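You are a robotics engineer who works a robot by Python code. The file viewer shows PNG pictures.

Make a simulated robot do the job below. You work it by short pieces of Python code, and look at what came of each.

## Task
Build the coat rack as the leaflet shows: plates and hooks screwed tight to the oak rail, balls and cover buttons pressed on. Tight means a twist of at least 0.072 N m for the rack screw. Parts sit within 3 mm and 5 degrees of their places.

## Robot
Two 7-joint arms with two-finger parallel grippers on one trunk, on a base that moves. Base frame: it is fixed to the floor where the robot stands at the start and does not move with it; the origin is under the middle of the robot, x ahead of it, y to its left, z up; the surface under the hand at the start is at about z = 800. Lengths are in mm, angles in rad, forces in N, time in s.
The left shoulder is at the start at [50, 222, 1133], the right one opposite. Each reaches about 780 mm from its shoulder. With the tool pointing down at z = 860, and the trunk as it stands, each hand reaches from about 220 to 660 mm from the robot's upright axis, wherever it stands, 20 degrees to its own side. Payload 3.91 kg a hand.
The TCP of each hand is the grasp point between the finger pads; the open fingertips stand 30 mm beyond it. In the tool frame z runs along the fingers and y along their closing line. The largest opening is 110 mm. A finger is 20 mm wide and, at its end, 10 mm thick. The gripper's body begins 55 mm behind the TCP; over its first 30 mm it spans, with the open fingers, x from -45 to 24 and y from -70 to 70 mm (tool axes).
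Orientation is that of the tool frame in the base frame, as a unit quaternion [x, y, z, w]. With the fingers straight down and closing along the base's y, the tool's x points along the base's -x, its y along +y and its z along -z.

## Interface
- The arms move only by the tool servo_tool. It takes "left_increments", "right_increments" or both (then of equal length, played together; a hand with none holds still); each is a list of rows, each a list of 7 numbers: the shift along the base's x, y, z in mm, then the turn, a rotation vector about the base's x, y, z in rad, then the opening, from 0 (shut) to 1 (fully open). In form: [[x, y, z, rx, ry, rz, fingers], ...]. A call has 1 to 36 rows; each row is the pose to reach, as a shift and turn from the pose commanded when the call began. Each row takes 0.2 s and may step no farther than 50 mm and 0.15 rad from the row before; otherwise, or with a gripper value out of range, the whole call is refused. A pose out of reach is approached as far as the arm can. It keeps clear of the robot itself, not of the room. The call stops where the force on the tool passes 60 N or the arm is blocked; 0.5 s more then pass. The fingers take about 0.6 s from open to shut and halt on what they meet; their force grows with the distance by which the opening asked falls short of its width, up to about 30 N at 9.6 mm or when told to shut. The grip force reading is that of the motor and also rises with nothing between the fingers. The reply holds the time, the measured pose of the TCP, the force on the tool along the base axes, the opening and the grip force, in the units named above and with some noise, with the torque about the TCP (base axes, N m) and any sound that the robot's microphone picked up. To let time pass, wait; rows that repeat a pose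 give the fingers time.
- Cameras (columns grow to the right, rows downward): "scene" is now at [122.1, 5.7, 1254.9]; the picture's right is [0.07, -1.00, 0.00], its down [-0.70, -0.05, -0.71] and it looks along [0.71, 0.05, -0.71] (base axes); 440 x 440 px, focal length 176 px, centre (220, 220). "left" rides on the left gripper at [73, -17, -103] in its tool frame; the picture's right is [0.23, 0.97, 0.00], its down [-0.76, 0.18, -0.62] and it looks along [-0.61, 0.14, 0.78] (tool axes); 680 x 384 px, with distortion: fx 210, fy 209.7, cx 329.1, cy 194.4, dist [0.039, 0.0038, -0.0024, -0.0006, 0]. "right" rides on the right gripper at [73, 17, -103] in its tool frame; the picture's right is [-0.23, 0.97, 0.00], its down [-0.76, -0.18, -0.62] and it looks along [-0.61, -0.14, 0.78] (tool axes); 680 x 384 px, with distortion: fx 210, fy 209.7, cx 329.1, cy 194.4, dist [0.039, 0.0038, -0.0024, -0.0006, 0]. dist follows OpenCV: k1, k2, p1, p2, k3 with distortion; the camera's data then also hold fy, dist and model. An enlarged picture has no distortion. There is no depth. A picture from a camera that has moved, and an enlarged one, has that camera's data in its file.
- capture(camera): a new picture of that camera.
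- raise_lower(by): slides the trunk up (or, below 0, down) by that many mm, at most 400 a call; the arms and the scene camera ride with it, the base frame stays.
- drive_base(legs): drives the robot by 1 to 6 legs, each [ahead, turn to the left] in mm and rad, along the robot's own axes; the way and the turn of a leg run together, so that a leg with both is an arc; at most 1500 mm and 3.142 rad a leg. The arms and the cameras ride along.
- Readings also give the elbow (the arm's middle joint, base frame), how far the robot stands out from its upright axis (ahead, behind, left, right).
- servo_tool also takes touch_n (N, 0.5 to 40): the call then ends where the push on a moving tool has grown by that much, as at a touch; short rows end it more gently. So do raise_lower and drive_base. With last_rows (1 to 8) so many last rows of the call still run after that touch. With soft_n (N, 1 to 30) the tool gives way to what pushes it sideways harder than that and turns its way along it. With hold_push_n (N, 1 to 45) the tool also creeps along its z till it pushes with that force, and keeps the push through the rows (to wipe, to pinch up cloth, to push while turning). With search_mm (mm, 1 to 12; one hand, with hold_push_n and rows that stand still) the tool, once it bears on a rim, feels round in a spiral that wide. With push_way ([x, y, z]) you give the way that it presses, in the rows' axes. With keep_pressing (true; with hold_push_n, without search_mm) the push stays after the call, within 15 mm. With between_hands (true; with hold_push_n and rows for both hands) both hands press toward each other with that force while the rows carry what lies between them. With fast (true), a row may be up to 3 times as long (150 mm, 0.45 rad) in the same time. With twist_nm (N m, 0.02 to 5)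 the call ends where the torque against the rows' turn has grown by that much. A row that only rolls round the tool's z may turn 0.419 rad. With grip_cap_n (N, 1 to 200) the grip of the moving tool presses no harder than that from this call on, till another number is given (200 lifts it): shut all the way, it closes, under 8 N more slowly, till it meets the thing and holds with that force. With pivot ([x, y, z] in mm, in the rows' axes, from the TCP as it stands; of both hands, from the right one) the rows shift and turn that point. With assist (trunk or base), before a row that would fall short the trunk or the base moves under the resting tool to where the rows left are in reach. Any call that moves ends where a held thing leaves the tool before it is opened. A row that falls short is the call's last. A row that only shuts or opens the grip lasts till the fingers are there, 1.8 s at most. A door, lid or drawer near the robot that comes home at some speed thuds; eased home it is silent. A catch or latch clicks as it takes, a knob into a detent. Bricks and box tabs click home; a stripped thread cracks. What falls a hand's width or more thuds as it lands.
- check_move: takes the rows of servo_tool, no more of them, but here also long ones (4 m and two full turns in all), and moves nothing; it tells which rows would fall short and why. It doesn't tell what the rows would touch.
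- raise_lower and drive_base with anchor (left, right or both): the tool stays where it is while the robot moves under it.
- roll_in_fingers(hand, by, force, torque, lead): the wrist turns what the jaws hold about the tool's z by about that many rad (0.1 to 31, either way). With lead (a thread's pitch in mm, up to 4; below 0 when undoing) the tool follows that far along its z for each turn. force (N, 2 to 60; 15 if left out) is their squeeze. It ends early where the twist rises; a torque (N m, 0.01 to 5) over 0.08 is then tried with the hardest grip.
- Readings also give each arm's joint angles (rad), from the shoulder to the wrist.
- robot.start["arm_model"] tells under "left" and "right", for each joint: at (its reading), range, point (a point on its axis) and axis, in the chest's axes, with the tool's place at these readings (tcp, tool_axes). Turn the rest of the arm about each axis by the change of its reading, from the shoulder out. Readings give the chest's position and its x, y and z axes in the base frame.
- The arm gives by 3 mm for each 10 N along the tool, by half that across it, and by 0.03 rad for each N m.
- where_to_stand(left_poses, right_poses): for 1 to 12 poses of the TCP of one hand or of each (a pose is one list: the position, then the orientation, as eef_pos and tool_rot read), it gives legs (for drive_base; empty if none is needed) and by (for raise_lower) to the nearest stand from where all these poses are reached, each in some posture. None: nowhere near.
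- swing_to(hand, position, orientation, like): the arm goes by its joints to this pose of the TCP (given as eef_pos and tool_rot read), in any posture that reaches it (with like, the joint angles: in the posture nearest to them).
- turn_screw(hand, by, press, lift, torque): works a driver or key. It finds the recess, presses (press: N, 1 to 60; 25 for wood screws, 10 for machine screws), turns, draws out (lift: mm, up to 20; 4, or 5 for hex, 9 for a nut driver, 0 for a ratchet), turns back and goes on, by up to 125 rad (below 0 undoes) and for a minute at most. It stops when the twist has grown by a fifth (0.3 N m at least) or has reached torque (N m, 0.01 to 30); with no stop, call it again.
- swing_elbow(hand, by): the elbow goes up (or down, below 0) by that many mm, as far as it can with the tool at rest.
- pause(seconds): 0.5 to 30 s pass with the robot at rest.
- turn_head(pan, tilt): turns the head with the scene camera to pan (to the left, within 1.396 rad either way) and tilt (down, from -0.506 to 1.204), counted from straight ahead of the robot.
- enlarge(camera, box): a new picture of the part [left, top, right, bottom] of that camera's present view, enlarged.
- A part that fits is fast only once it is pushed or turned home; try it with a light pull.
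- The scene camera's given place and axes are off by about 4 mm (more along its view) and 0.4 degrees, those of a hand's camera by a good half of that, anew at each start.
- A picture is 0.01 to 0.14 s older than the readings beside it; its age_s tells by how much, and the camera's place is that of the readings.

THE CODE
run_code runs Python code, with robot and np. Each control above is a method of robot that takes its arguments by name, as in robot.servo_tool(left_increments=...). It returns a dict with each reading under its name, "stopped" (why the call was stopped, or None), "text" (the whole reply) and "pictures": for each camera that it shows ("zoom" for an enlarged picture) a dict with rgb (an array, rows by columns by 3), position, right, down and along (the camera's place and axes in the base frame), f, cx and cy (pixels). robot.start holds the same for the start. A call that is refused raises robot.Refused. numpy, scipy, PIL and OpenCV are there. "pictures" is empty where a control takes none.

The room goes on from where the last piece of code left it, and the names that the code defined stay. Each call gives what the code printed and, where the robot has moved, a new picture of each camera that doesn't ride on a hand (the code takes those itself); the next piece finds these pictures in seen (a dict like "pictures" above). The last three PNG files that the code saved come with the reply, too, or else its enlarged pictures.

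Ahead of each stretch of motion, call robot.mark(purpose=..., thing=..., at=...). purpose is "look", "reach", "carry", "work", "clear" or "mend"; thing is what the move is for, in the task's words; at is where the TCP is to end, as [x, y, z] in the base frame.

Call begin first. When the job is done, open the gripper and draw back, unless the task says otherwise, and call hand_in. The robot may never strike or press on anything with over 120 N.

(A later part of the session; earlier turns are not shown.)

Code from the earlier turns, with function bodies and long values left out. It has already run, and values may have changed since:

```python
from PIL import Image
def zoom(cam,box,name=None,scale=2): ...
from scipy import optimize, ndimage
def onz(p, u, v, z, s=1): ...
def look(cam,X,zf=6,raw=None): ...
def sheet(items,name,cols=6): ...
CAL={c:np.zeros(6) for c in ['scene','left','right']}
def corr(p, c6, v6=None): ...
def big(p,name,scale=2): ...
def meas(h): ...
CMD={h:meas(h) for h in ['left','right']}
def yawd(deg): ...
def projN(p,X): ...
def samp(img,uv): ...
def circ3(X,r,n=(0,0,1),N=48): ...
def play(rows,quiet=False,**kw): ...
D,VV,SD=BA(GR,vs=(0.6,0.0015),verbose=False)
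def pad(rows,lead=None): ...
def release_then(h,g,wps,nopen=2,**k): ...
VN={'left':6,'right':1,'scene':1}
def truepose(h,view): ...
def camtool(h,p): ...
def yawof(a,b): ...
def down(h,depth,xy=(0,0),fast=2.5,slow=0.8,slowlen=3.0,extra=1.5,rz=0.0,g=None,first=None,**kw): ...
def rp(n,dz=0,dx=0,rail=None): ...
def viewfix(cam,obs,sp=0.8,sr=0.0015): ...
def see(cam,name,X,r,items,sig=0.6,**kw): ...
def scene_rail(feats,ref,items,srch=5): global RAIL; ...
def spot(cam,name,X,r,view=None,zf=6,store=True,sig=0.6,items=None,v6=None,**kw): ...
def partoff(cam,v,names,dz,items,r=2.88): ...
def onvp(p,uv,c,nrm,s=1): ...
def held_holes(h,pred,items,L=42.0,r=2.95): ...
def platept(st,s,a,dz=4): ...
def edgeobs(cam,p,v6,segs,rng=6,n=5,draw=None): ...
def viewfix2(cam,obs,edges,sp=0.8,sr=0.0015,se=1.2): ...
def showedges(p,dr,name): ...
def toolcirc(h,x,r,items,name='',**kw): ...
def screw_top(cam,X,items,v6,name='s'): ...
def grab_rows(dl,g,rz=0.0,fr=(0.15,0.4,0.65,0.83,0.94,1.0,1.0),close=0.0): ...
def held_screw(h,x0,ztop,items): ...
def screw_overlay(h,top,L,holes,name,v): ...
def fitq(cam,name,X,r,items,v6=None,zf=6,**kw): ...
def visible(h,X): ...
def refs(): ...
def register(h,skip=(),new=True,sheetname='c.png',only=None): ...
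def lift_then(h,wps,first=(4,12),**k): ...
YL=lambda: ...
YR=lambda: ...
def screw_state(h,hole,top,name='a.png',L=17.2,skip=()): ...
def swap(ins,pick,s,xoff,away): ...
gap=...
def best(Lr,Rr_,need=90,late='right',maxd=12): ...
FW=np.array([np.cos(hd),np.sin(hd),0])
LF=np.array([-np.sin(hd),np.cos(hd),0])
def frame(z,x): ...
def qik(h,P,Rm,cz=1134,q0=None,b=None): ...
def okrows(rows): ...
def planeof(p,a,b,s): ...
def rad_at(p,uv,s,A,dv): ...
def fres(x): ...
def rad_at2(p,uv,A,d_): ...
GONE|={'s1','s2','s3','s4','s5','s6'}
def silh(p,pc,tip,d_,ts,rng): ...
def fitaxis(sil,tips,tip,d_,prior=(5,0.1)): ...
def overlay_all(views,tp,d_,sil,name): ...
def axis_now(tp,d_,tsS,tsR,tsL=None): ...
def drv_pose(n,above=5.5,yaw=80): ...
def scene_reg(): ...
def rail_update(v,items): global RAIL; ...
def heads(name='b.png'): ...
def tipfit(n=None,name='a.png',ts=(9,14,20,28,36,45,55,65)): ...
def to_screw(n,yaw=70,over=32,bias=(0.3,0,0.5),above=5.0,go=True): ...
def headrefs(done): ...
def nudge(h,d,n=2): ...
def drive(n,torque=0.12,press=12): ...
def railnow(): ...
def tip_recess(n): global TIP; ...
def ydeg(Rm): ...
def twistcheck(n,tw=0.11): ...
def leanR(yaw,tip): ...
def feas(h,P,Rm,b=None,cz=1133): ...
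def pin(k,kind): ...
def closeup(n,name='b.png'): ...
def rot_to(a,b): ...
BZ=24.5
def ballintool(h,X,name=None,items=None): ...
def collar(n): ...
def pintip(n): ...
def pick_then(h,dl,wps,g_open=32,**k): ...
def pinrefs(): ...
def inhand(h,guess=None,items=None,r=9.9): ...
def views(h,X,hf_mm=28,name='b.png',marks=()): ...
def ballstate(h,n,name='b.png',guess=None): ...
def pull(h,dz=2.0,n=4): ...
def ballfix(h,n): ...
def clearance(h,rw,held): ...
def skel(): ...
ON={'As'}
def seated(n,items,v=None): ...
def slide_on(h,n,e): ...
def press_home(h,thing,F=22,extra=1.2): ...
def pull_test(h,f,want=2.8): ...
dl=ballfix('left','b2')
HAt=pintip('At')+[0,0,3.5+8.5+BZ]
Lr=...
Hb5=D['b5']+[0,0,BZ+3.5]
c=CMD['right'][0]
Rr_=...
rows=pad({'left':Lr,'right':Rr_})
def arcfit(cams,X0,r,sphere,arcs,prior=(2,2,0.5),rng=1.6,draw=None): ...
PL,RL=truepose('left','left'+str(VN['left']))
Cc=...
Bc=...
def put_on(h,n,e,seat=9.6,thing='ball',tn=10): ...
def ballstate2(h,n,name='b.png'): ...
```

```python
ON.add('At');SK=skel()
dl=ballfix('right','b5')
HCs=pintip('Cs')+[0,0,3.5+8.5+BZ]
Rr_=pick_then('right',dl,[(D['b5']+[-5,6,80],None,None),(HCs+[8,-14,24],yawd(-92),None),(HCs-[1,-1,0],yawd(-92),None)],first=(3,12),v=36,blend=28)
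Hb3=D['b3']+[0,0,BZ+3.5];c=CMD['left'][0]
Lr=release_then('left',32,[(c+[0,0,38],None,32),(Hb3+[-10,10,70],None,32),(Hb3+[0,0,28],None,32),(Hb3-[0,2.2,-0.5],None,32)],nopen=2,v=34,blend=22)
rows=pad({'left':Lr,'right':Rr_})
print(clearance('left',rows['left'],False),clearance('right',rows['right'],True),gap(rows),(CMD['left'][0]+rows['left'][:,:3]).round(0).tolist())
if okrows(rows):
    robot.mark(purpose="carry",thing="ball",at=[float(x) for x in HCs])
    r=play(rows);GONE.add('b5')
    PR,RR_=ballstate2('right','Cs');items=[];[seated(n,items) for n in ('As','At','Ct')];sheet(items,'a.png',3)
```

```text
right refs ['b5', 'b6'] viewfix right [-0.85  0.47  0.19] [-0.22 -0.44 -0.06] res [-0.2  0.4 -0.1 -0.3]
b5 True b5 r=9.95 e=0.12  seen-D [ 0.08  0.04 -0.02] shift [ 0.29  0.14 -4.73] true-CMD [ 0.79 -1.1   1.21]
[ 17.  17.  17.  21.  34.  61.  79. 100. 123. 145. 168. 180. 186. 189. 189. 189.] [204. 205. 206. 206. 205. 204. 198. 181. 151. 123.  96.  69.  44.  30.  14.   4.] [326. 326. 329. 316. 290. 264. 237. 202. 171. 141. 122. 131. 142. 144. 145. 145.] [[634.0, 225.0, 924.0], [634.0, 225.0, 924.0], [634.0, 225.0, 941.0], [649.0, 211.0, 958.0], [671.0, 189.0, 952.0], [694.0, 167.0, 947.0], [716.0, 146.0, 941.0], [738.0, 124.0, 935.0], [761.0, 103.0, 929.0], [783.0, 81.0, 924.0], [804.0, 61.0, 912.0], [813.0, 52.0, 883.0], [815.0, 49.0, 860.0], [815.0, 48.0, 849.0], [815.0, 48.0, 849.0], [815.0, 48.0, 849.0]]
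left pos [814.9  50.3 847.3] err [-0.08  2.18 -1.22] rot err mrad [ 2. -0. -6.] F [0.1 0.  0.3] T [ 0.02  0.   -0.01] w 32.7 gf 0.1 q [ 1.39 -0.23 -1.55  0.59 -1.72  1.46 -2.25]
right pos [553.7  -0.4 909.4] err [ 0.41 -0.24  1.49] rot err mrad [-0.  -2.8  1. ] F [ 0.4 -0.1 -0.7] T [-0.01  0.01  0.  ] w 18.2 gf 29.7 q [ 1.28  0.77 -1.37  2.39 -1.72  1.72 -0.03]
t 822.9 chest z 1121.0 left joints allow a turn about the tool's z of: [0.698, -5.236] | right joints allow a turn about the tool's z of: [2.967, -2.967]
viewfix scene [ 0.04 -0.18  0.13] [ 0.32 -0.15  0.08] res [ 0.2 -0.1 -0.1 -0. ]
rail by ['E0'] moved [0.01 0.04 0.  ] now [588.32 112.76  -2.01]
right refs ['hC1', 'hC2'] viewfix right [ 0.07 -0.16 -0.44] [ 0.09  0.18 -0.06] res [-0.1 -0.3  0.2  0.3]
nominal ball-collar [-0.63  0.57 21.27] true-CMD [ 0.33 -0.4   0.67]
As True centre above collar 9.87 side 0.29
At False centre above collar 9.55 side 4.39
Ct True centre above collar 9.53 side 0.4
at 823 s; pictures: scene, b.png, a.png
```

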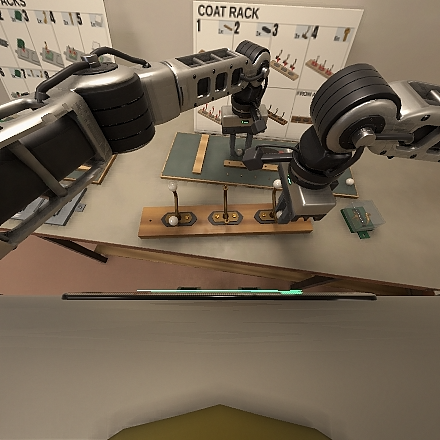

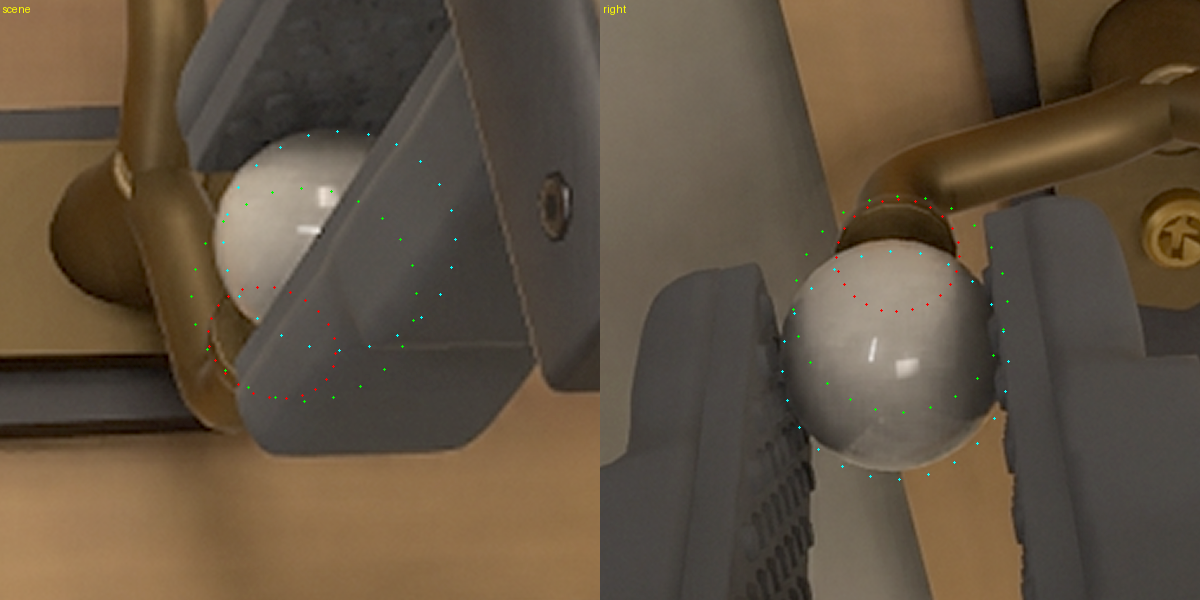

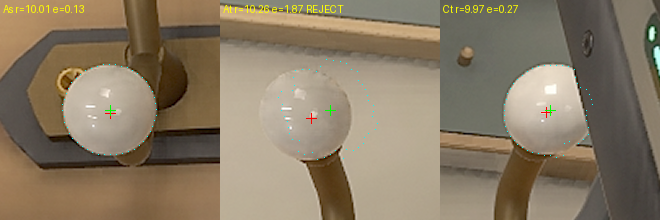

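```python
Cc=arcfit(['scene','right'],collar('Cs'),6.0,False,{'scene':[(165,225)],'right':[(200,240),(300,340)]},prior=(1,1,0.3),rng=0.9)
Bc=arcfit(['scene','right'],PR+RR_.apply([0.8,0,BZ]),9.9,True,{'scene':[(135,285)],'right':[(40,140),(205,330)]},prior=(1,1,0.5),rng=1.2)
print('collar - model',Cc-collar('Cs'),'ball in tool',RR_.inv().apply(Bc-PR),'ball-collar',Bc-Cc)
views('right',pintip('Cs'),marks=[(Cc,6,'red',0),(Bc,9.9,'cyan',1)])
```

```text
arcfit [-0.2  -0.06 -0.02] median res 0.21
arcfit [0.1  0.22 0.09] median res 0.13
collar - model [-0.2  -0.06 -0.02] ball in tool [ 1.02  0.09 24.41] ball-collar [-0.31  1.64 21.38]
at 823 s; pictures: b.png
```

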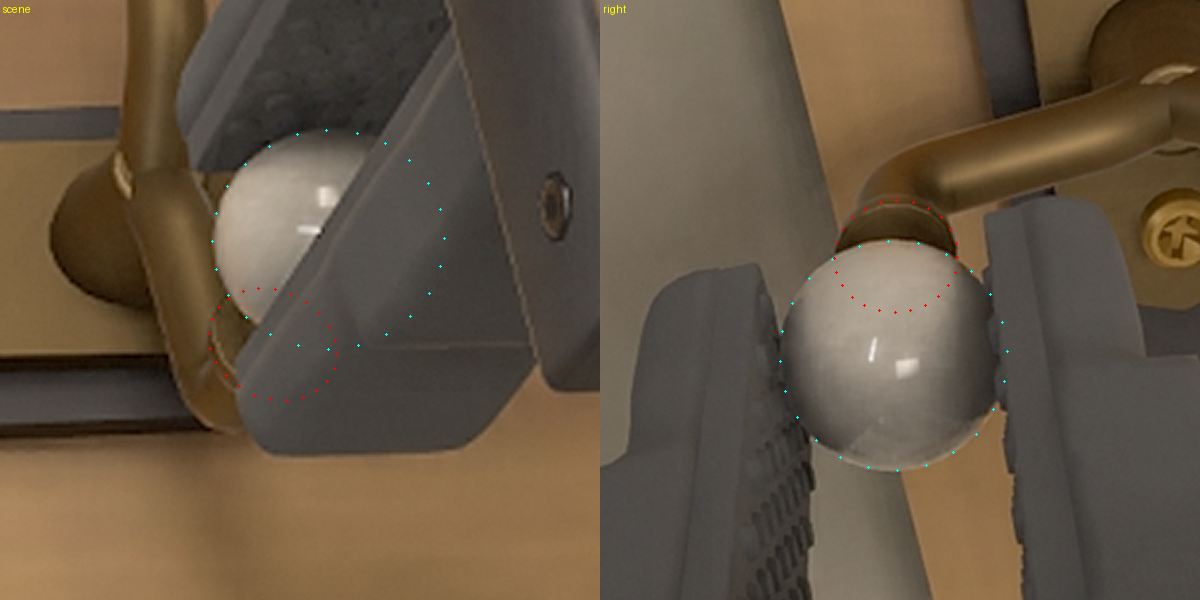

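```python
s=put_on('right','Cs',[-0.3,1.9,21.4])
_=ballstate2('right','Cs')
```

```text
right pos [553.7  -1.7 897.3] err [0.11 0.36 0.  ] rot err mrad [ 4.2 -1.5  3.8] F [0.6 2.7 0.5] T [ 0.04 -0.04  0.01] w 18.2 gf 29.6 q [ 1.25  0.79 -1.4   2.39 -1.76  1.7  -0.04]
t 826.2 chest z 1120.9 right joints allow a turn about the tool's z of: [3.142, -2.967] | heard: snap | stopped in row 14 (right hand): the force on the tool changed by as much as was asked; the commanded pose now lies on the row's line, as far along as the tool got
went down 12.1 of 11.8
snap True short by -0.3 force now 0.5
right pos [553.2  -1.9 897.1] err [-0.39  0.16 -0.2 ] rot err mrad [-0.  -2.8  1. ] F [ 0.6 -0.6 -0.5] T [0.02 0.01 0.  ] w 18.2 gf 29.6 q [ 1.25  0.79 -1.4   2.39 -1.76  1.7  -0.05]
t 827.4 chest z 1121.0 right joints allow a turn about the tool's z of: [3.142, -2.967] | stopped in row 4 (right hand): the force on the tool changed by as much as was asked; the commanded pose now lies on the row's line, as far along as the tool got
pull: rose -0.2 stopped True
viewfix scene [ 0.05 -0.2   0.19] [ 0.33 -0.18  0.09] res [ 0.2 -0.1 -0.2 -0. ]
rail by ['E0'] moved [-0.29 -1.18  0.  ] now [588.02 111.57  -2.01]
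right refs ['hC1', 'hC2'] viewfix right [ 0.41  0.17 -0.25] [-0.11  0.22  0.2 ] res [ 0.1 -0.1 -0.1  0.2]
nominal ball-collar [-0.12 -0.79  9.33] true-CMD [ 0.27 -1.01 -0.46]
at 827 s; pictures: scene, b.png
```

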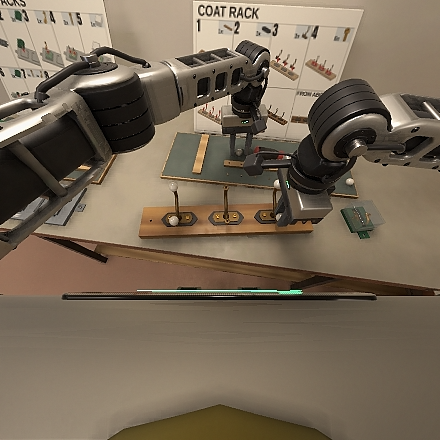

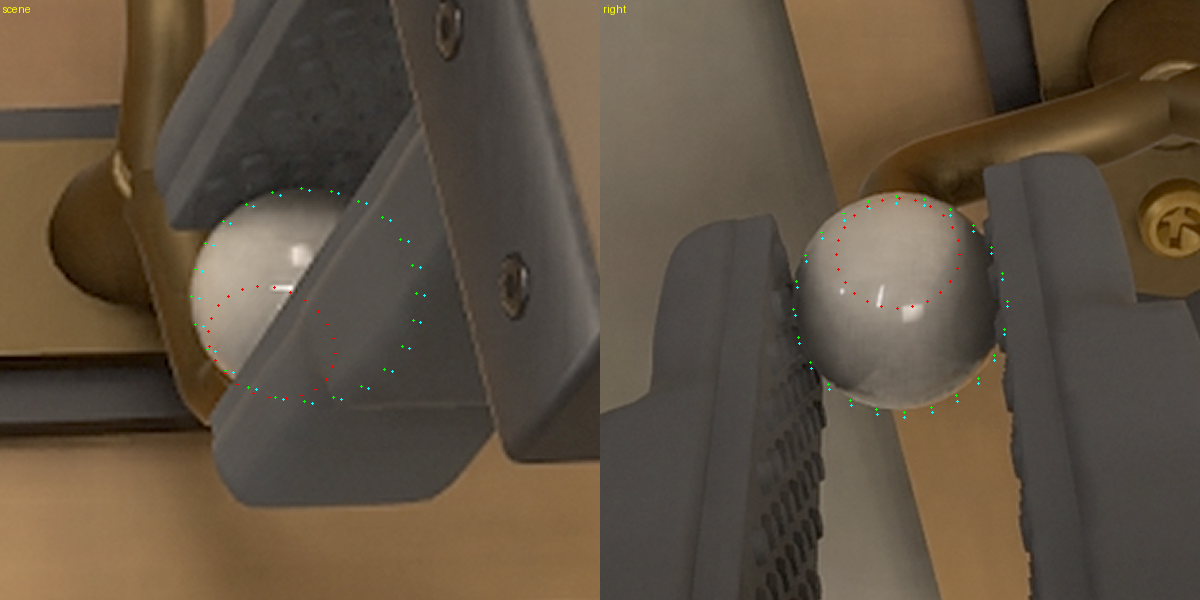

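```python
ON.add('Cs');SK=skel()
dl=ballfix('left','b3')
HBt=pintip('Bt')+[0,0,3.5+8.5+BZ]
Lr=pick_then('left',dl,[(D['b3']+[-8,4,92],None,None),(HBt+[14,-4,24],None,None),(HBt-[-0.5,2.0,-0.5],None,None)],first=(3,12),v=34,blend=28)
Hb6=D['b6']+[0,0,BZ+3.5];c=CMD['right'][0]
Rr_=release_then('right',32,[(c+[0,-2,36],None,32),(Hb6+[-22,26,62],yawd(-96),32),(Hb6+[0,0,25],yawd(-96),32),(Hb6-[0.8,-1,0.8],yawd(-96),32)],nopen=2,v=36,blend=22)
rows=pad({'left':Lr,'right':Rr_})
print(clearance('left',rows['left'],True),clearance('right',rows['right'],False),gap(rows),(CMD['right'][0]+rows['right'][:,:3]).round(0).tolist())
if okrows(rows) and gap(rows).min()>100:
    robot.mark(purpose="carry",thing="ball",at=[float(x) for x in HBt])
    r=play(rows);GONE.add('b3')
    PL,RL=ballstate2('left','Bt')
```

```text
left refs ['b3'] viewfix left [ 0.13 -0.46 -0.06] [0.24 0.07 0.01] res [ 0.  -0.2]
b3 True b3 r=10.01 e=0.17  seen-D [ 0.09  0.01 -0.02] shift [ 0.66 -0.47 -3.19] true-CMD [-0.57  2.68 -0.84]
[190. 191. 191. 191. 191. 189. 183. 170. 141. 109.  79.  51.  30.  15.   4.] [ 18.  18.  19.  24.  48.  78. 109. 138. 168. 198. 221. 231. 233. 233. 233.] [144. 144. 148. 150. 152. 151. 143. 146. 166. 181. 200. 222. 239. 247. 247.] [[554.0, -2.0, 897.0], [554.0, -2.0, 897.0], [554.0, -3.0, 916.0], [565.0, -28.0, 930.0], [580.0, -60.0, 927.0], [595.0, -91.0, 924.0], [610.0, -122.0, 920.0], [625.0, -154.0, 917.0], [640.0, -185.0, 914.0], [656.0, -216.0, 907.0], [671.0, -236.0, 883.0], [677.0, -243.0, 859.0], [677.0, -243.0, 847.0], [677.0, -243.0, 847.0], [677.0, -243.0, 847.0]]
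left pos [627.2 112.3 932.6] err [-1.3   4.13 -1.61] rot err mrad [ 2. -2. -4.] F [ 0.1  0.  -0.9] T [ 0.    0.02 -0.01] w 18.2 gf 30.0 q [ 1.49  0.24 -1.48  1.86 -1.63  1.66 -1.45]
right pos [ 675.2 -245.7  845.3] err [-1.79 -2.84 -1.92] rot err mrad [ 1.5  1.3 -0. ] F [ 0.4 -0.1  0.1] T [-0.02 -0.01  0.02] w 32.2 gf 0.1 q [ 1.13  1.19 -1.3   1.73 -1.75  1.46 -1.01]
t 830.8 chest z 1121.0 left joints allow a turn about the tool's z of: [1.396, -4.538] | right joints allow a turn about the tool's z of: [4.014, -1.92]
rail by ['E0', 'E1'] moved [0.2  0.06 0.06] now [588.22 111.63  -1.95]
left refs ['E0', 'hA1', 'hA2', 'hB1', 'hB2', 'hC1'] viewfix left [-0.24  1.08 -0.66] [-0.52 -0.12  1.19] res [ 0.3 -0.  -0.1  0.2 -0.2  0.1  0.1  0.1 -0.1 -0.   0.  -0.2]
nominal ball-collar [-0.59  1.42 19.21] true-CMD [-0.96  3.48 -1.69]
at 831 s; pictures: scene, b.png
```

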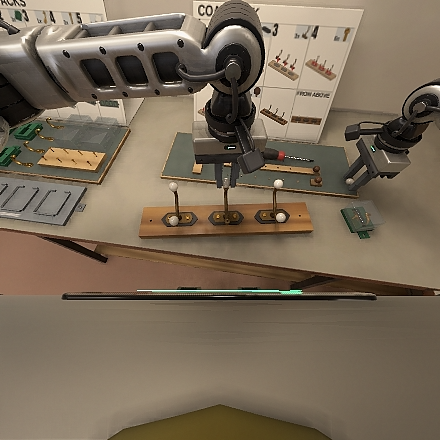

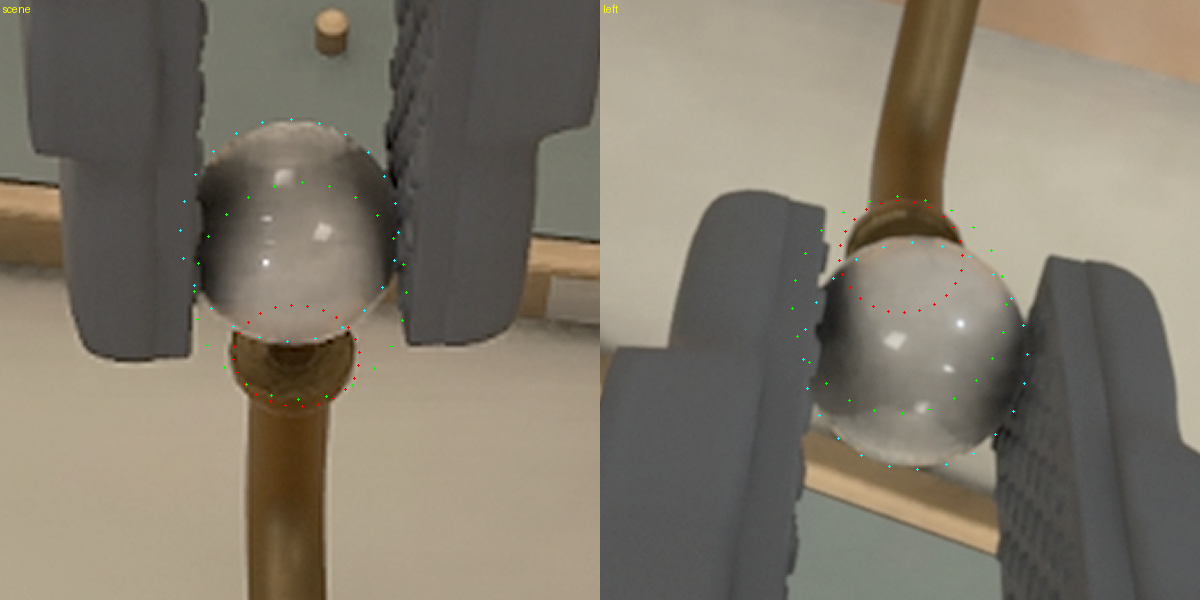

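```python
Cc=arcfit(['scene','left'],collar('Bt')+[0,0.4,0],6.0,False,{'scene':[(150,195),(345,30)],'left':[(195,235),(305,335)]},prior=(1,1,0.3),rng=0.9)
Bc=arcfit(['scene','left'],PL+RL.apply([0.4,0,BZ]),9.9,True,{'scene':[(40,140),(220,320)],'left':[(50,140),(230,320)]},prior=(1,0.5,0.5),rng=1.2)
e=Bc-Cc;print('collar - model',Cc-collar('Bt'),'ball in tool',RL.inv().apply(Bc-PL),'ball-collar',e)
views('left',pintip('Bt'),name='a.png',marks=[(Cc,6,'red',0),(Bc,9.9,'cyan',1)])
if np.linalg.norm(e-[-0.9,1.0,19.3])<1.0:
    s=put_on('left','Bt',e)
    _=ballstate2('left','Bt')
```

```text
arcfit [0.15 0.02 0.04] median res 0.1
arcfit [-0.49 -0.33  0.61] median res 0.08
collar - model [0.15 0.42 0.04] ball in tool [ 0.89 -0.34 23.89] ball-collar [-1.64  0.67 19.77]
left pos [628.6 110.3 922.2] err [-1.54  2.8  -0.  ] rot err mrad [ 8. -2. -2.] F [ 0.4 -0.9  0. ] T [ 0.11 -0.02  0.  ] w 18.2 gf 29.5 q [ 1.47  0.23 -1.5   1.85 -1.65  1.65 -1.46]
t 834.0 chest z 1120.9 left joints allow a turn about the tool's z of: [1.396, -4.538] | heard: snap | stopped in row 13 (left hand): the force on the tool changed by as much as was asked; the commanded pose now lies on the row's line, as far along as the tool got
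went down 10.4 of 10.17
snap True short by -0.2 force now 0.0
left pos [628.7 110.4 922.2] err [-1.44  2.9  -0.  ] rot err mrad [ 6. -0. -2.] F [-0.9 -0.3  0.4] T [ 0.17 -0.04 -0.04] w 18.2 gf 30.1 q [ 1.47  0.24 -1.5   1.85 -1.65  1.65 -1.46]
t 834.9 chest z 1120.9 left joints allow a turn about the tool's z of: [1.396, -4.538] | stopped in row 2 (left hand): the force on the tool changed by as much as was asked; the commanded pose now lies on the row's line, as far along as the tool got
pull: rose 0.0 stopped True
rail by ['E0', 'E1'] moved [-0.01 -0.06  0.  ] now [588.21 111.57  -1.95]
left refs ['E0', 'hA1', 'hA2', 'hB1', 'hB2'] viewfix left [-0.21  0.43 -0.16] [-0.22 -0.52  0.01] res [-0.3  0.1  0.2  0.1  0.3 -0.1  0.2 -0.5 -0.4  0.4]
nominal ball-collar [0.98 0.65 8.6 ] true-CMD [-0.97  3.19 -0.29]
at 835 s; pictures: scene, a.png, b.png
```

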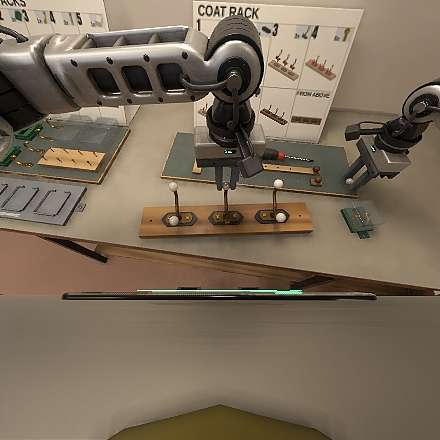

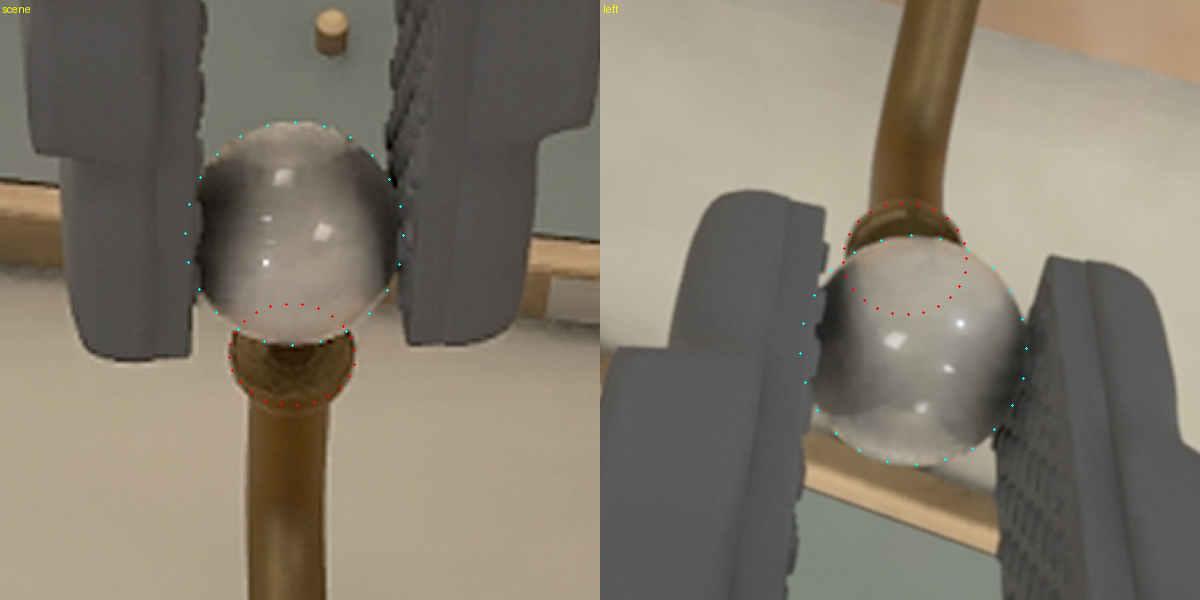

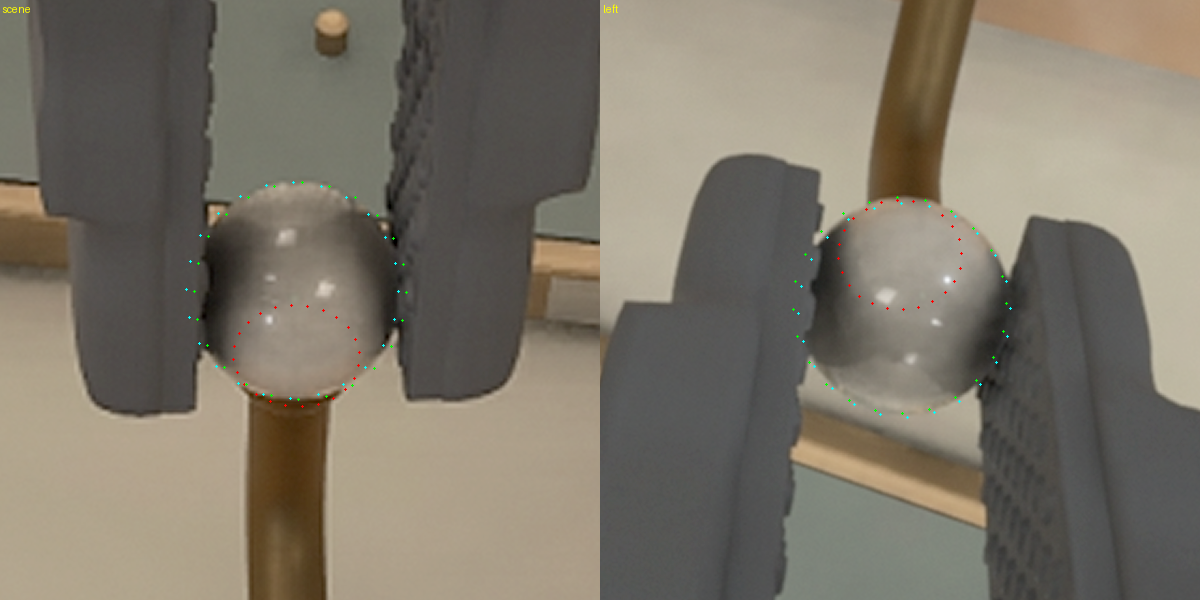

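```python
ON.add('Bt');SK=skel()
dl=ballfix('right','b6')
HBs=pintip('Bs')+[0,0,3.5+8.5+BZ]
Rr_=pick_then('right',dl,[(D['b6']+[-14,40,135],None,None),(HBs+[4,-30,50],yawd(-92),None),(HBs+[0,0,20],yawd(-92),None),(HBs-[0,-1,-0.3],yawd(-92),None)],first=(3,12),v=38,blend=28)
c=CMD['left'][0];REST_L=np.array([600.,500,1070])
Lr=release_then('left',32,[(c+[0,0,55],None,32),(REST_L,None,32)],nopen=2,v=42,blend=30)
rows=pad({'left':Lr,'right':Rr_})
print(clearance('left',rows['left'],False),clearance('right',rows['right'],True),gap(rows),qik('left',REST_L,yawd(0),cz=1121))
if okrows(rows) and gap(rows).min()>100:
    robot.mark(purpose="carry",thing="ball",at=[float(x) for x in HBs])
    r=play(rows);GONE.add('b6')
    PR,RR_=ballstate2('right','Bs')
```

```text
right refs ['b6'] viewfix right [-0.38  0.85  0.13] [-0.42 -0.2  -0.01] res [-0.1  0.3]
b6 True b6 r=9.94 e=0.18  seen-D [ 0.05  0.08 -0.02] shift [ 1.98  1.08 -1.2 ] true-CMD [-1.14 -2.   -1.52]
[ 15.  15.  16.  41.  56.  60.  69.  80. 104. 135. 169. 205. 242. 269. 283. 283. 283. 283. 283. 283.] [232. 233. 234. 234. 233. 231. 222. 207. 191. 160. 126.  93.  61.  31.  24.  40.  56.  42.  16.   4.] [243. 243. 248. 271. 308. 343. 369. 386. 404. 408. 410. 413. 417. 411. 390. 355. 322. 296. 290. 294.] (array([ 1.78,  1.53, -1.26,  2.14, -1.26,  1.99, -2.39]), np.float64(3.1), np.float64(0.017))
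left pos [ 597.5  499.6 1070.3] err [-2.5 -0.4  0.3] rot err mrad [ 6.  4. -2.] F [-0.4 -0.3 -0.1] T [-0.02  0.01  0.01] w 32.2 gf 0.0 q [ 1.66  1.54 -1.13  2.15 -1.26  2.01 -2.39]
right pos [558.  114.7 909.1] err [-0.23  1.11  0.89] rot err mrad [ 1.4  1.4 -4.7] F [ 0.2  0.6 -0.2] T [-0.03  0.01  0.  ] w 18.3 gf 29.7 q [ 1.41  0.33 -1.53  2.16 -1.7   1.65  0.22]
t 840.1 chest z 1122.4 left joints allow a turn about the tool's z of: [0.524, -5.411] | right joints allow a turn about the tool's z of: [2.793, -3.142]
rail by ['E0', 'E1'] moved [ 0.07  0.01 -0.  ] now [588.28 111.58  -1.95]
right refs ['hB1', 'hB2'] viewfix right [-0.33  1.04  0.02] [-0.67 -0.33  0.2 ] res [ 0.1 -0.2 -0.2  0.4]
nominal ball-collar [-0.31  1.78 19.73] true-CMD [-0.23  0.75 -1.17]
at 840 s; pictures: scene, b.png
```

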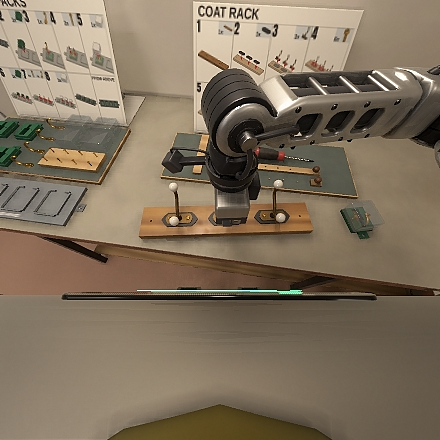

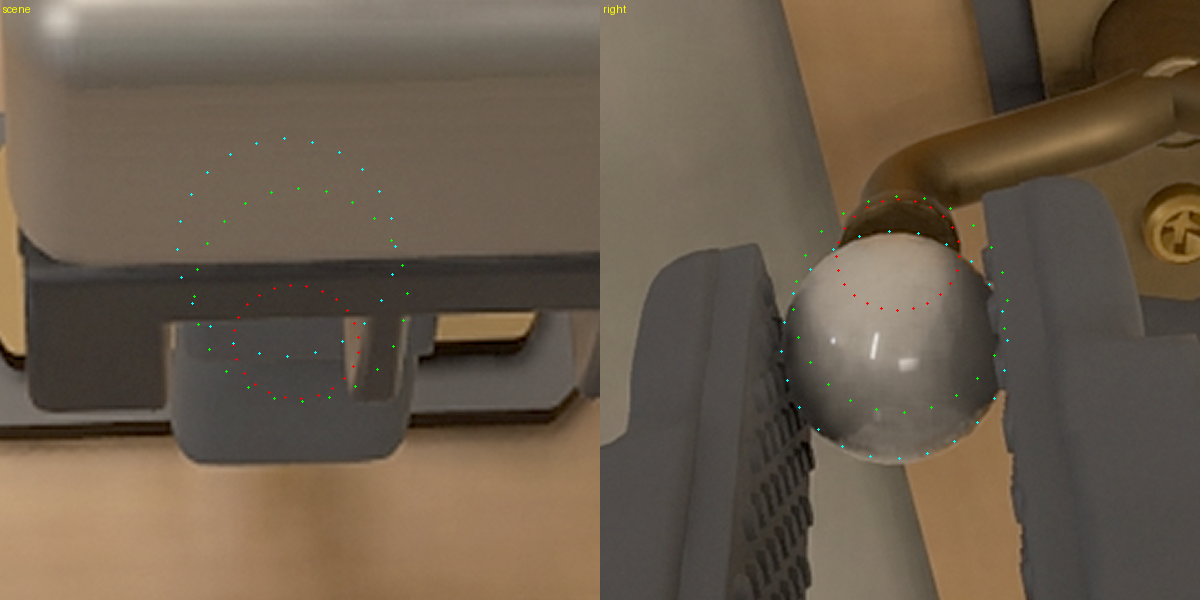

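```python
Cc=arcfit(['right'],collar('Bs')+[0.3,0,0],6.0,False,{'right':[(200,240),(300,345)]},prior=(1,1,0.1),rng=0.8)
Bc=arcfit(['right'],PR+RR_.apply([-0.2,0,BZ]),9.9,True,{'right':[(40,140),(205,330)]},prior=(1,1,0.2),rng=1.2)
e=Bc-Cc;print('collar - model',Cc-collar('Bs'),'ball in tool',RR_.inv().apply(Bc-PR),'ball-collar',e)
views('right',pintip('Bs'),name='a.png',marks=[(Cc,6,'red',0),(Bc,9.9,'cyan',1)])
if np.linalg.norm(e-[-0.5,1.4,19.7])<1.0:
    s=put_on('right','Bs',e+[0,0.2,0])
    _=ballstate2('right','Bs')
```

```text
arcfit [-0.05  0.3  -0.  ] median res 0.17
arcfit [-0.04 -0.04 -0.06] median res 0.08
collar - model [ 0.25  0.3  -0.  ] ball in tool [-0.24 -0.04 24.56] ball-collar [-0.61  1.24 19.68]
right pos [558.4 111.9 896.3] err [-0.44 -0.25  0.  ] rot err mrad [ 1.5  4.2 -3.3] F [0.8 0.8 0.2] T [-0.04  0.09 -0.01] w 18.3 gf 29.5 q [ 1.39  0.34 -1.55  2.16 -1.73  1.63  0.21]
t 843.3 chest z 1122.3 right joints allow a turn about the tool's z of: [2.793, -3.142] | heard: snap | stopped in row 13 (right hand): the force on the tool changed by as much as was asked; the commanded pose now lies on the row's line, as far along as the tool got
went down 12.8 of 10.08
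snap True short by -2.7 force now 0.2
right pos [558.2 111.9 896.3] err [-0.64 -0.25  0.  ] rot err mrad [ 2.8 -0.   3.8] F [1.  0.2 0.6] T [-0.03  0.1   0.02] w 18.3 gf 30.7 q [ 1.4   0.34 -1.55  2.17 -1.73  1.63  0.21]
t 844.3 chest z 1122.5 right joints allow a turn about the tool's z of: [2.793, -3.142] | stopped in row 3 (right hand): the force on the tool changed by as much as was asked; the commanded pose now lies on the row's line, as far along as the tool got
pull: rose 0.0 stopped True
rail by ['E0', 'E1'] moved [-0.34 -1.44  0.08] now [587.93 110.13  -1.88]
right refs ['hB1', 'hB2'] viewfix right [-0.05 -0.35  0.2 ] [ 0.28 -0.2   0.1 ] res [ 0.2  0.1 -0.3 -0.2]
nominal ball-collar [0.13 0.42 8.82] true-CMD [-0.73 -0.61 -0.17]
at 844 s; pictures: scene, a.png, b.png
```

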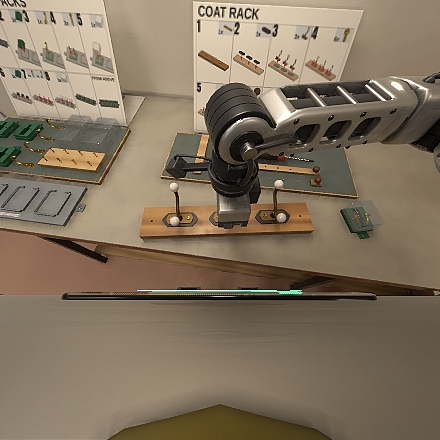

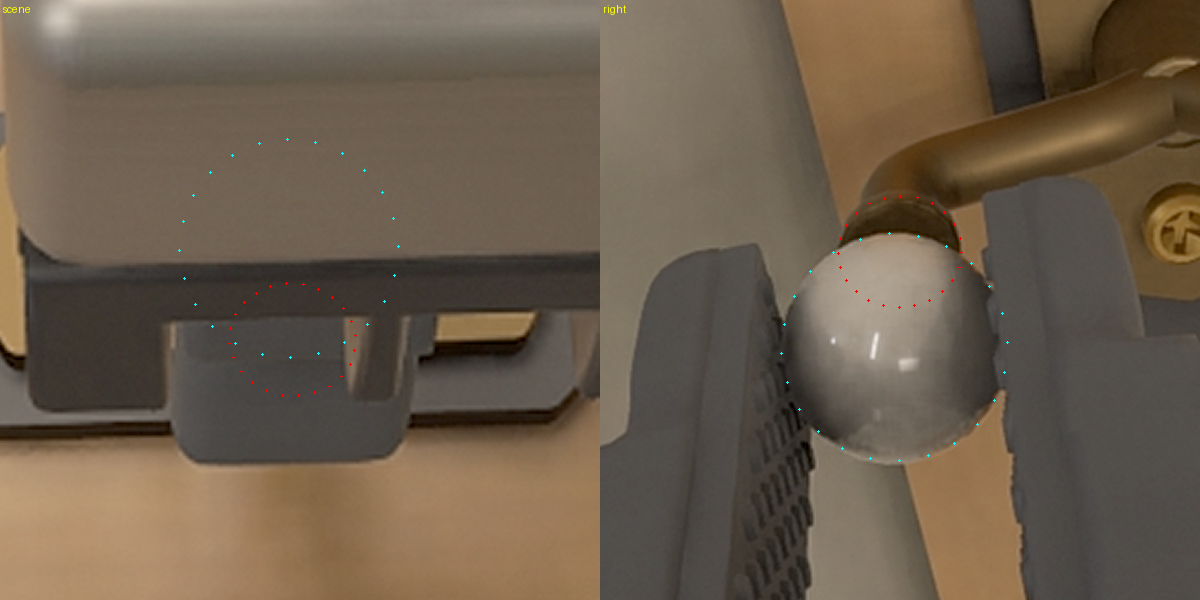

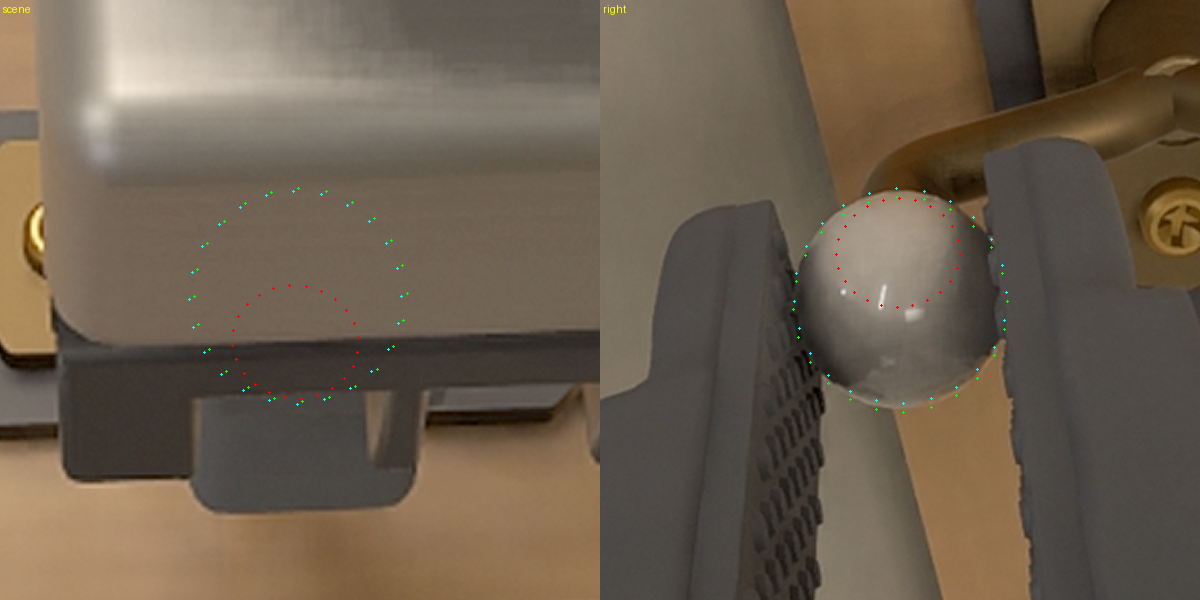

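```python
ON.add('Bs');SK=skel()
v=scene_reg();p=look('scene',[700,-156,828],12);pc=corr(p,CAL['scene'],VV[v])
im=Image.fromarray((255*(np.asarray(p['rgb'])/255)**0.7).astype(np.uint8));s=1100/im.width;im=im.resize((1100,1100),Image.LANCZOS);im.save('a.png');PBTN=(p,pc,s)
q=zoom('scene',[222,84,262,124]);big(q,'b.png')
print(p['rgb'].shape)
```

```text
(440, 440, 3)
at 844 s; pictures: a.png, b.png
```

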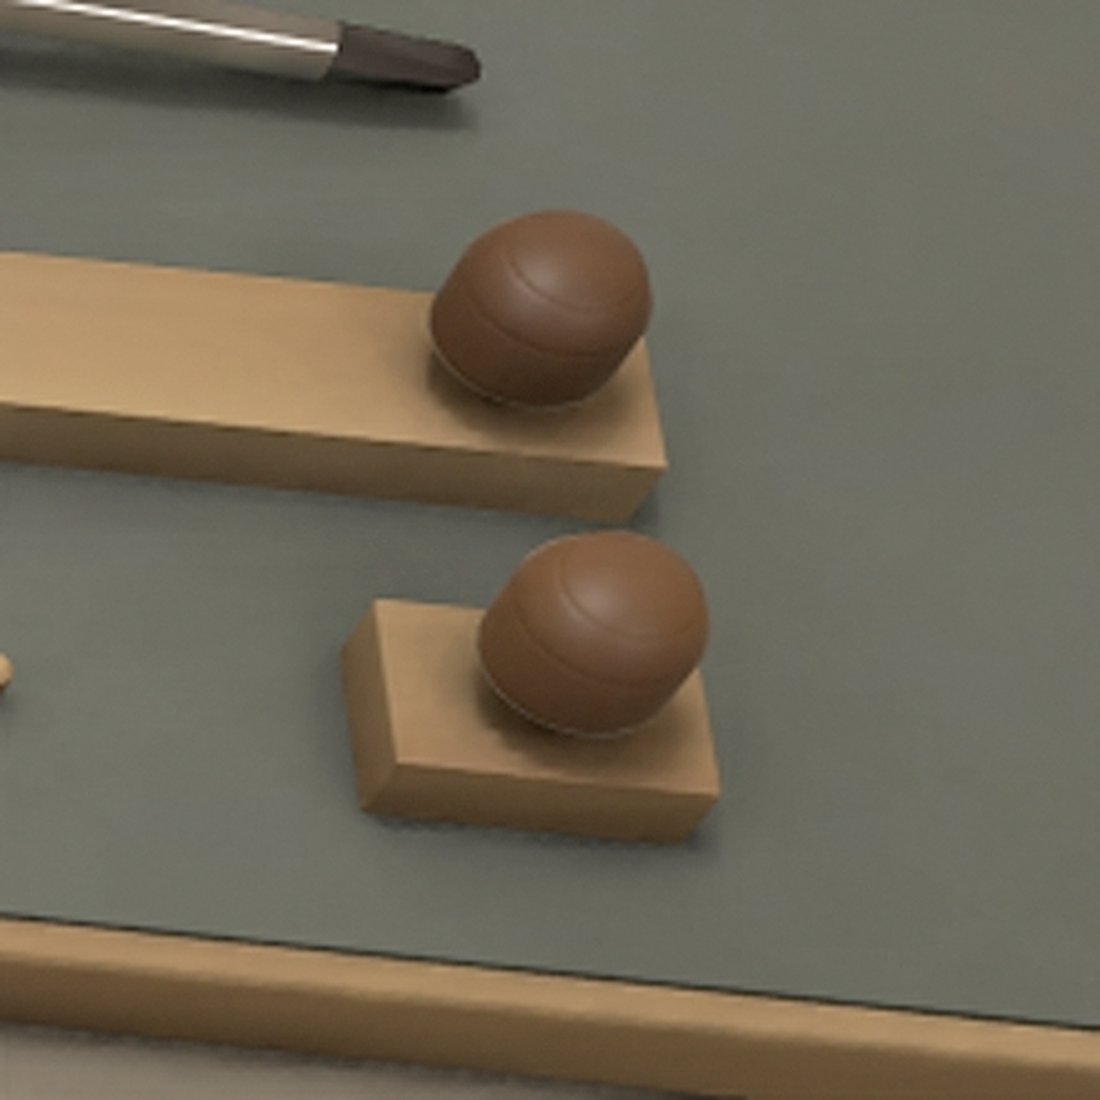

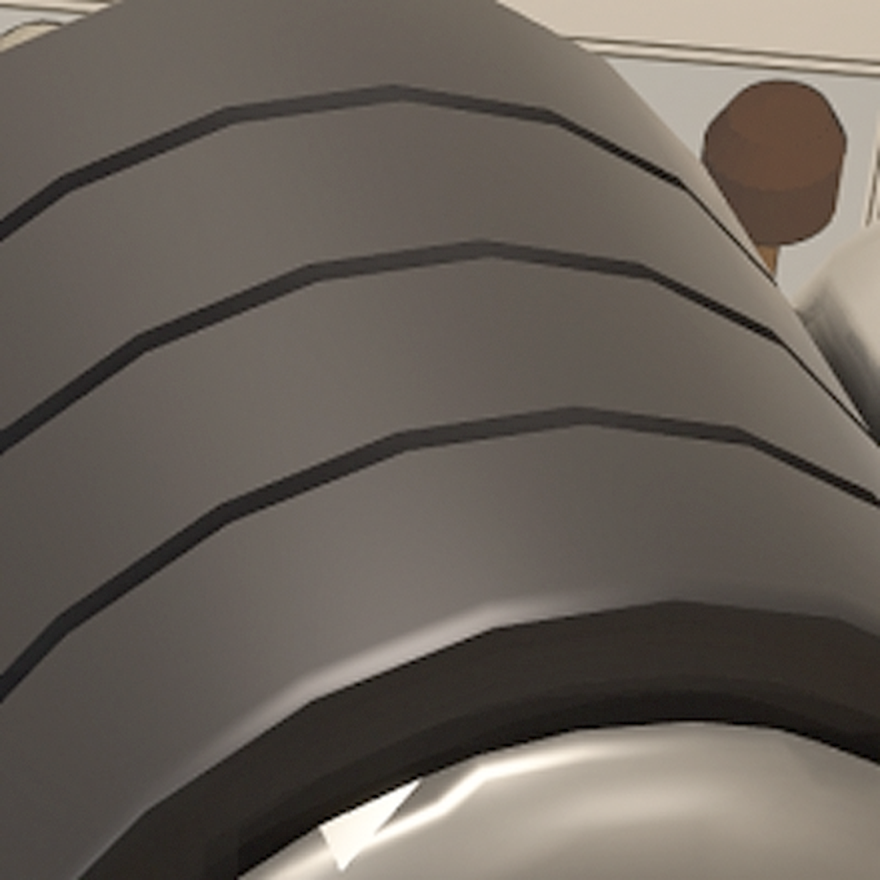

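```python
p,pc,s=PBTN
W_=lambda u,v_,z:onz(pc,u/s,v_/s,z)
blk=[W_(375,600,820.4),W_(398,763,820.4),W_(718,797,820.4)];st=[W_(0,252,820.4),W_(0,403,820.4),W_(667,466,820.4),W_(430,292,820.4)]
print([ (round(X@FW,1),round(X@LF,1)) for X in blk+st])
def btnfit(rim,mid,uc):
    def res(x):
        o=[]
        for pts,z in ((rim,x[2]),(mid,x[2]+x[4])):
            for u,v_ in pts:o.append(np.linalg.norm(W_(u,v_,z)[:2]-x[:2])-x[3])
        return np.r_[o,(np.r_[x[:2],0]@FW-uc)*2]
    X=W_(*np.mean(rim,0),824);r_=optimize.least_squares(res,[X[0]+5,X[1],824,10,8]);print(r_.x.round(2),r_.fun.round(2));return r_.x
B2_=btnfit([(479,645),(487,677),(508,703),(545,726),(600,737),(640,728),(660,712)],[(512,603),(530,640),(570,670),(625,686),(670,680),(700,655),(709,622)],(blk[0]@FW+blk[1]@FW)/2)
B1_=btnfit([(431,320),(440,352),(462,378),(495,398),(545,408),(585,398),(603,384)],[(463,275),(480,313),(520,343),(570,356),(615,348),(642,328),(652,298)],(st[0]@FW+st[1]@FW)/2)
```

```text
[(np.float64(709.7), np.float64(-6.3)), (np.float64(690.1), np.float64(-6.1)), (np.float64(689.5), np.float64(-35.3)), (np.float64(750.3), np.float64(25.3)), (np.float64(730.5), np.float64(27.1)), (np.float64(730.0), np.float64(-36.4)), (np.float64(750.0), np.float64(-16.4))]
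[ 683.79 -150.83  825.22    8.75    7.  ] [-0.22 -0.07  0.01  0.05  0.08  0.11  0.1   0.16  0.15 -0.04 -0.09 -0.14 -0.21  0.12 -0.  ]
[ 723.43 -159.15  824.85    8.68    6.89] [-0.13 -0.15 -0.03  0.1   0.13 -0.03 -0.04  0.07  0.11  0.1  -0.   -0.24 -0.13  0.24 -0.  ]
at 844 s; pictures: none, as the robot has not moved
```

```python
BT={'n':np.array([683.8,-150.8,825.2]),'f':np.array([723.4,-159.15,824.9])};BO=32.0
c=CMD['right'][0];H=BT['n']+[0,0,BO+3.0]
Rr_=release_then('right',30,[(c+[0,0,62],None,30),(np.r_[c[:2]+0.62*(H-c)[:2],956],None,29),(H+[0,0,38],None,28),(H+[0.5,0.8,0.5],None,28)],nopen=2,v=36,blend=24)
rows={'right':Rr_}
print(clearance('right',Rr_,False),(c+Rr_[:,:3]).round(0).tolist())
if okrows(rows):
    robot.mark(purpose="reach",thing="cover button",at=[float(x) for x in H])
    r=play(rows)
    railnow();v,PR,RR_=register('right',sheetname=None);print('true-CMD',PR-CMD['right'][0],'button bottom in tool',RR_.inv().apply(BT['n']-PR))
    views('right',BT['n']+[0,0,4],hf_mm=35,marks=[(BT['n'],8.7,'red',0),(BT['n']+[0,0,7],8.7,'cyan',0)])
    items=[];[seated(n,items) for n in ('As','At','Bs','Bt','Cs','Ct')];sheet(items,'a.png',6)
```

```text
[ 17.  17.  17.  39.  40.  53.  26.  21.  29.  51.  78. 106. 133. 141. 143.] [[559.0, 112.0, 896.0], [559.0, 112.0, 896.0], [559.0, 112.0, 915.0], [560.0, 110.0, 948.0], [573.0, 83.0, 958.0], [587.0, 52.0, 957.0], [602.0, 22.0, 957.0], [616.0, -8.0, 957.0], [630.0, -38.0, 956.0], [644.0, -67.0, 946.0], [657.0, -94.0, 931.0], [670.0, -121.0, 916.0], [681.0, -145.0, 896.0], [684.0, -150.0, 872.0], [684.0, -150.0, 861.0]]
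right pos [ 682.  -152.5  859.7] err [-2.3 -2.5 -1. ] rot err mrad [ 1.4 -1.4 -1.9] F [ 0.5 -0.7  0.3] T [0.   0.01 0.02] w 28.5 gf 0.1 q [ 1.27  1.03 -1.43  1.85 -1.75  1.5  -0.8 ]
t 848.0 chest z 1122.4 right joints allow a turn about the tool's z of: [3.84, -2.094]
rail by ['E0', 'E1'] moved [ 0. -0. -0.] now [587.94 110.13  -1.88]
right refs ['E1'] viewfix right [0.38 0.39 0.52] [-0.3   0.38 -0.06] res [0. 0.]
true-CMD [-1.56 -2.23 -0.26] button bottom in tool [ 1.45  0.89 35.24]
As True centre above collar 9.7 side 0.22
At True centre above collar 10.11 side 1.04
Bs True centre above collar 9.6 side 0.52
Bt True centre above collar 9.61 side 0.4
Cs True centre above collar 9.04 side 0.06
Ct True centre above collar 9.29 side 0.36
at 848 s; pictures: scene, b.png, a.png
```

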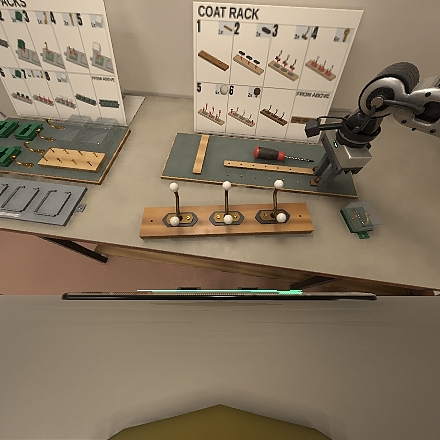

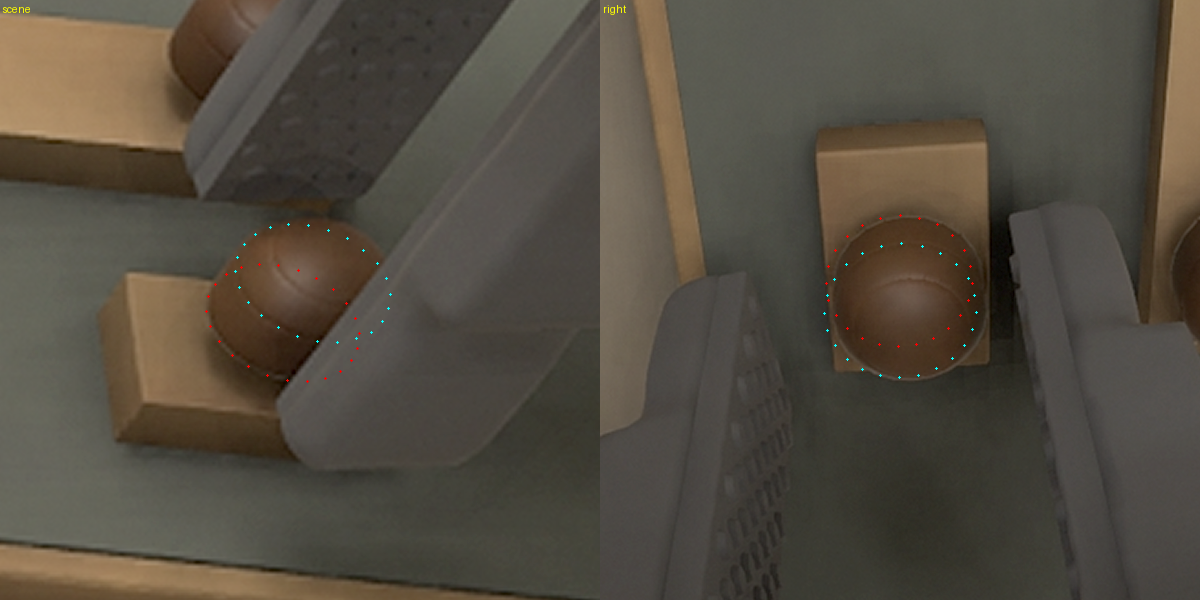

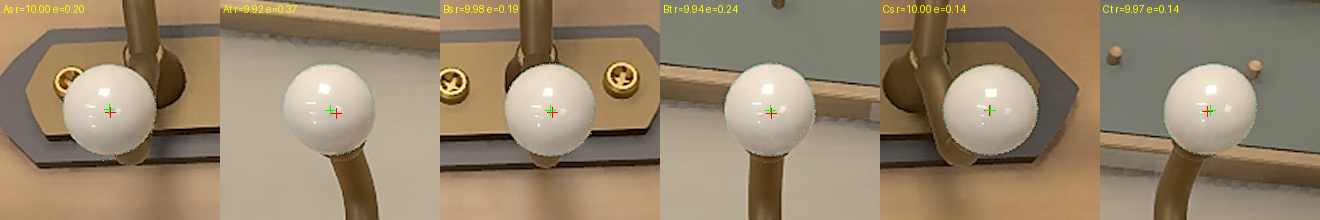

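```python
for r_ in (8.7,9.0):
    Bb=arcfit(['scene','right'],BT['n']+[0.8,0,-0.5],r_,False,{'scene':[(95,190)],'right':[(195,345)]},prior=(2,2,2),rng=1.2);print(r_,Bb,RR_.inv().apply(Bb-PR))
views('right',BT['n']+[0,0,4],hf_mm=22,marks=[(Bb,9.0,'red',0),(Bb+[0,0,7],9.0,'cyan',0)])
```

```text
arcfit [ 0.12 -0.77 -0.06] median res 0.04
8.7 [ 684.72 -151.57  824.64] [ 0.71  1.83 35.8 ]
arcfit [ 0.05 -1.12 -0.07] median res 0.05
9.0 [ 684.65 -151.92  824.63] [ 0.36  1.77 35.81]
at 848 s; pictures: b.png
```

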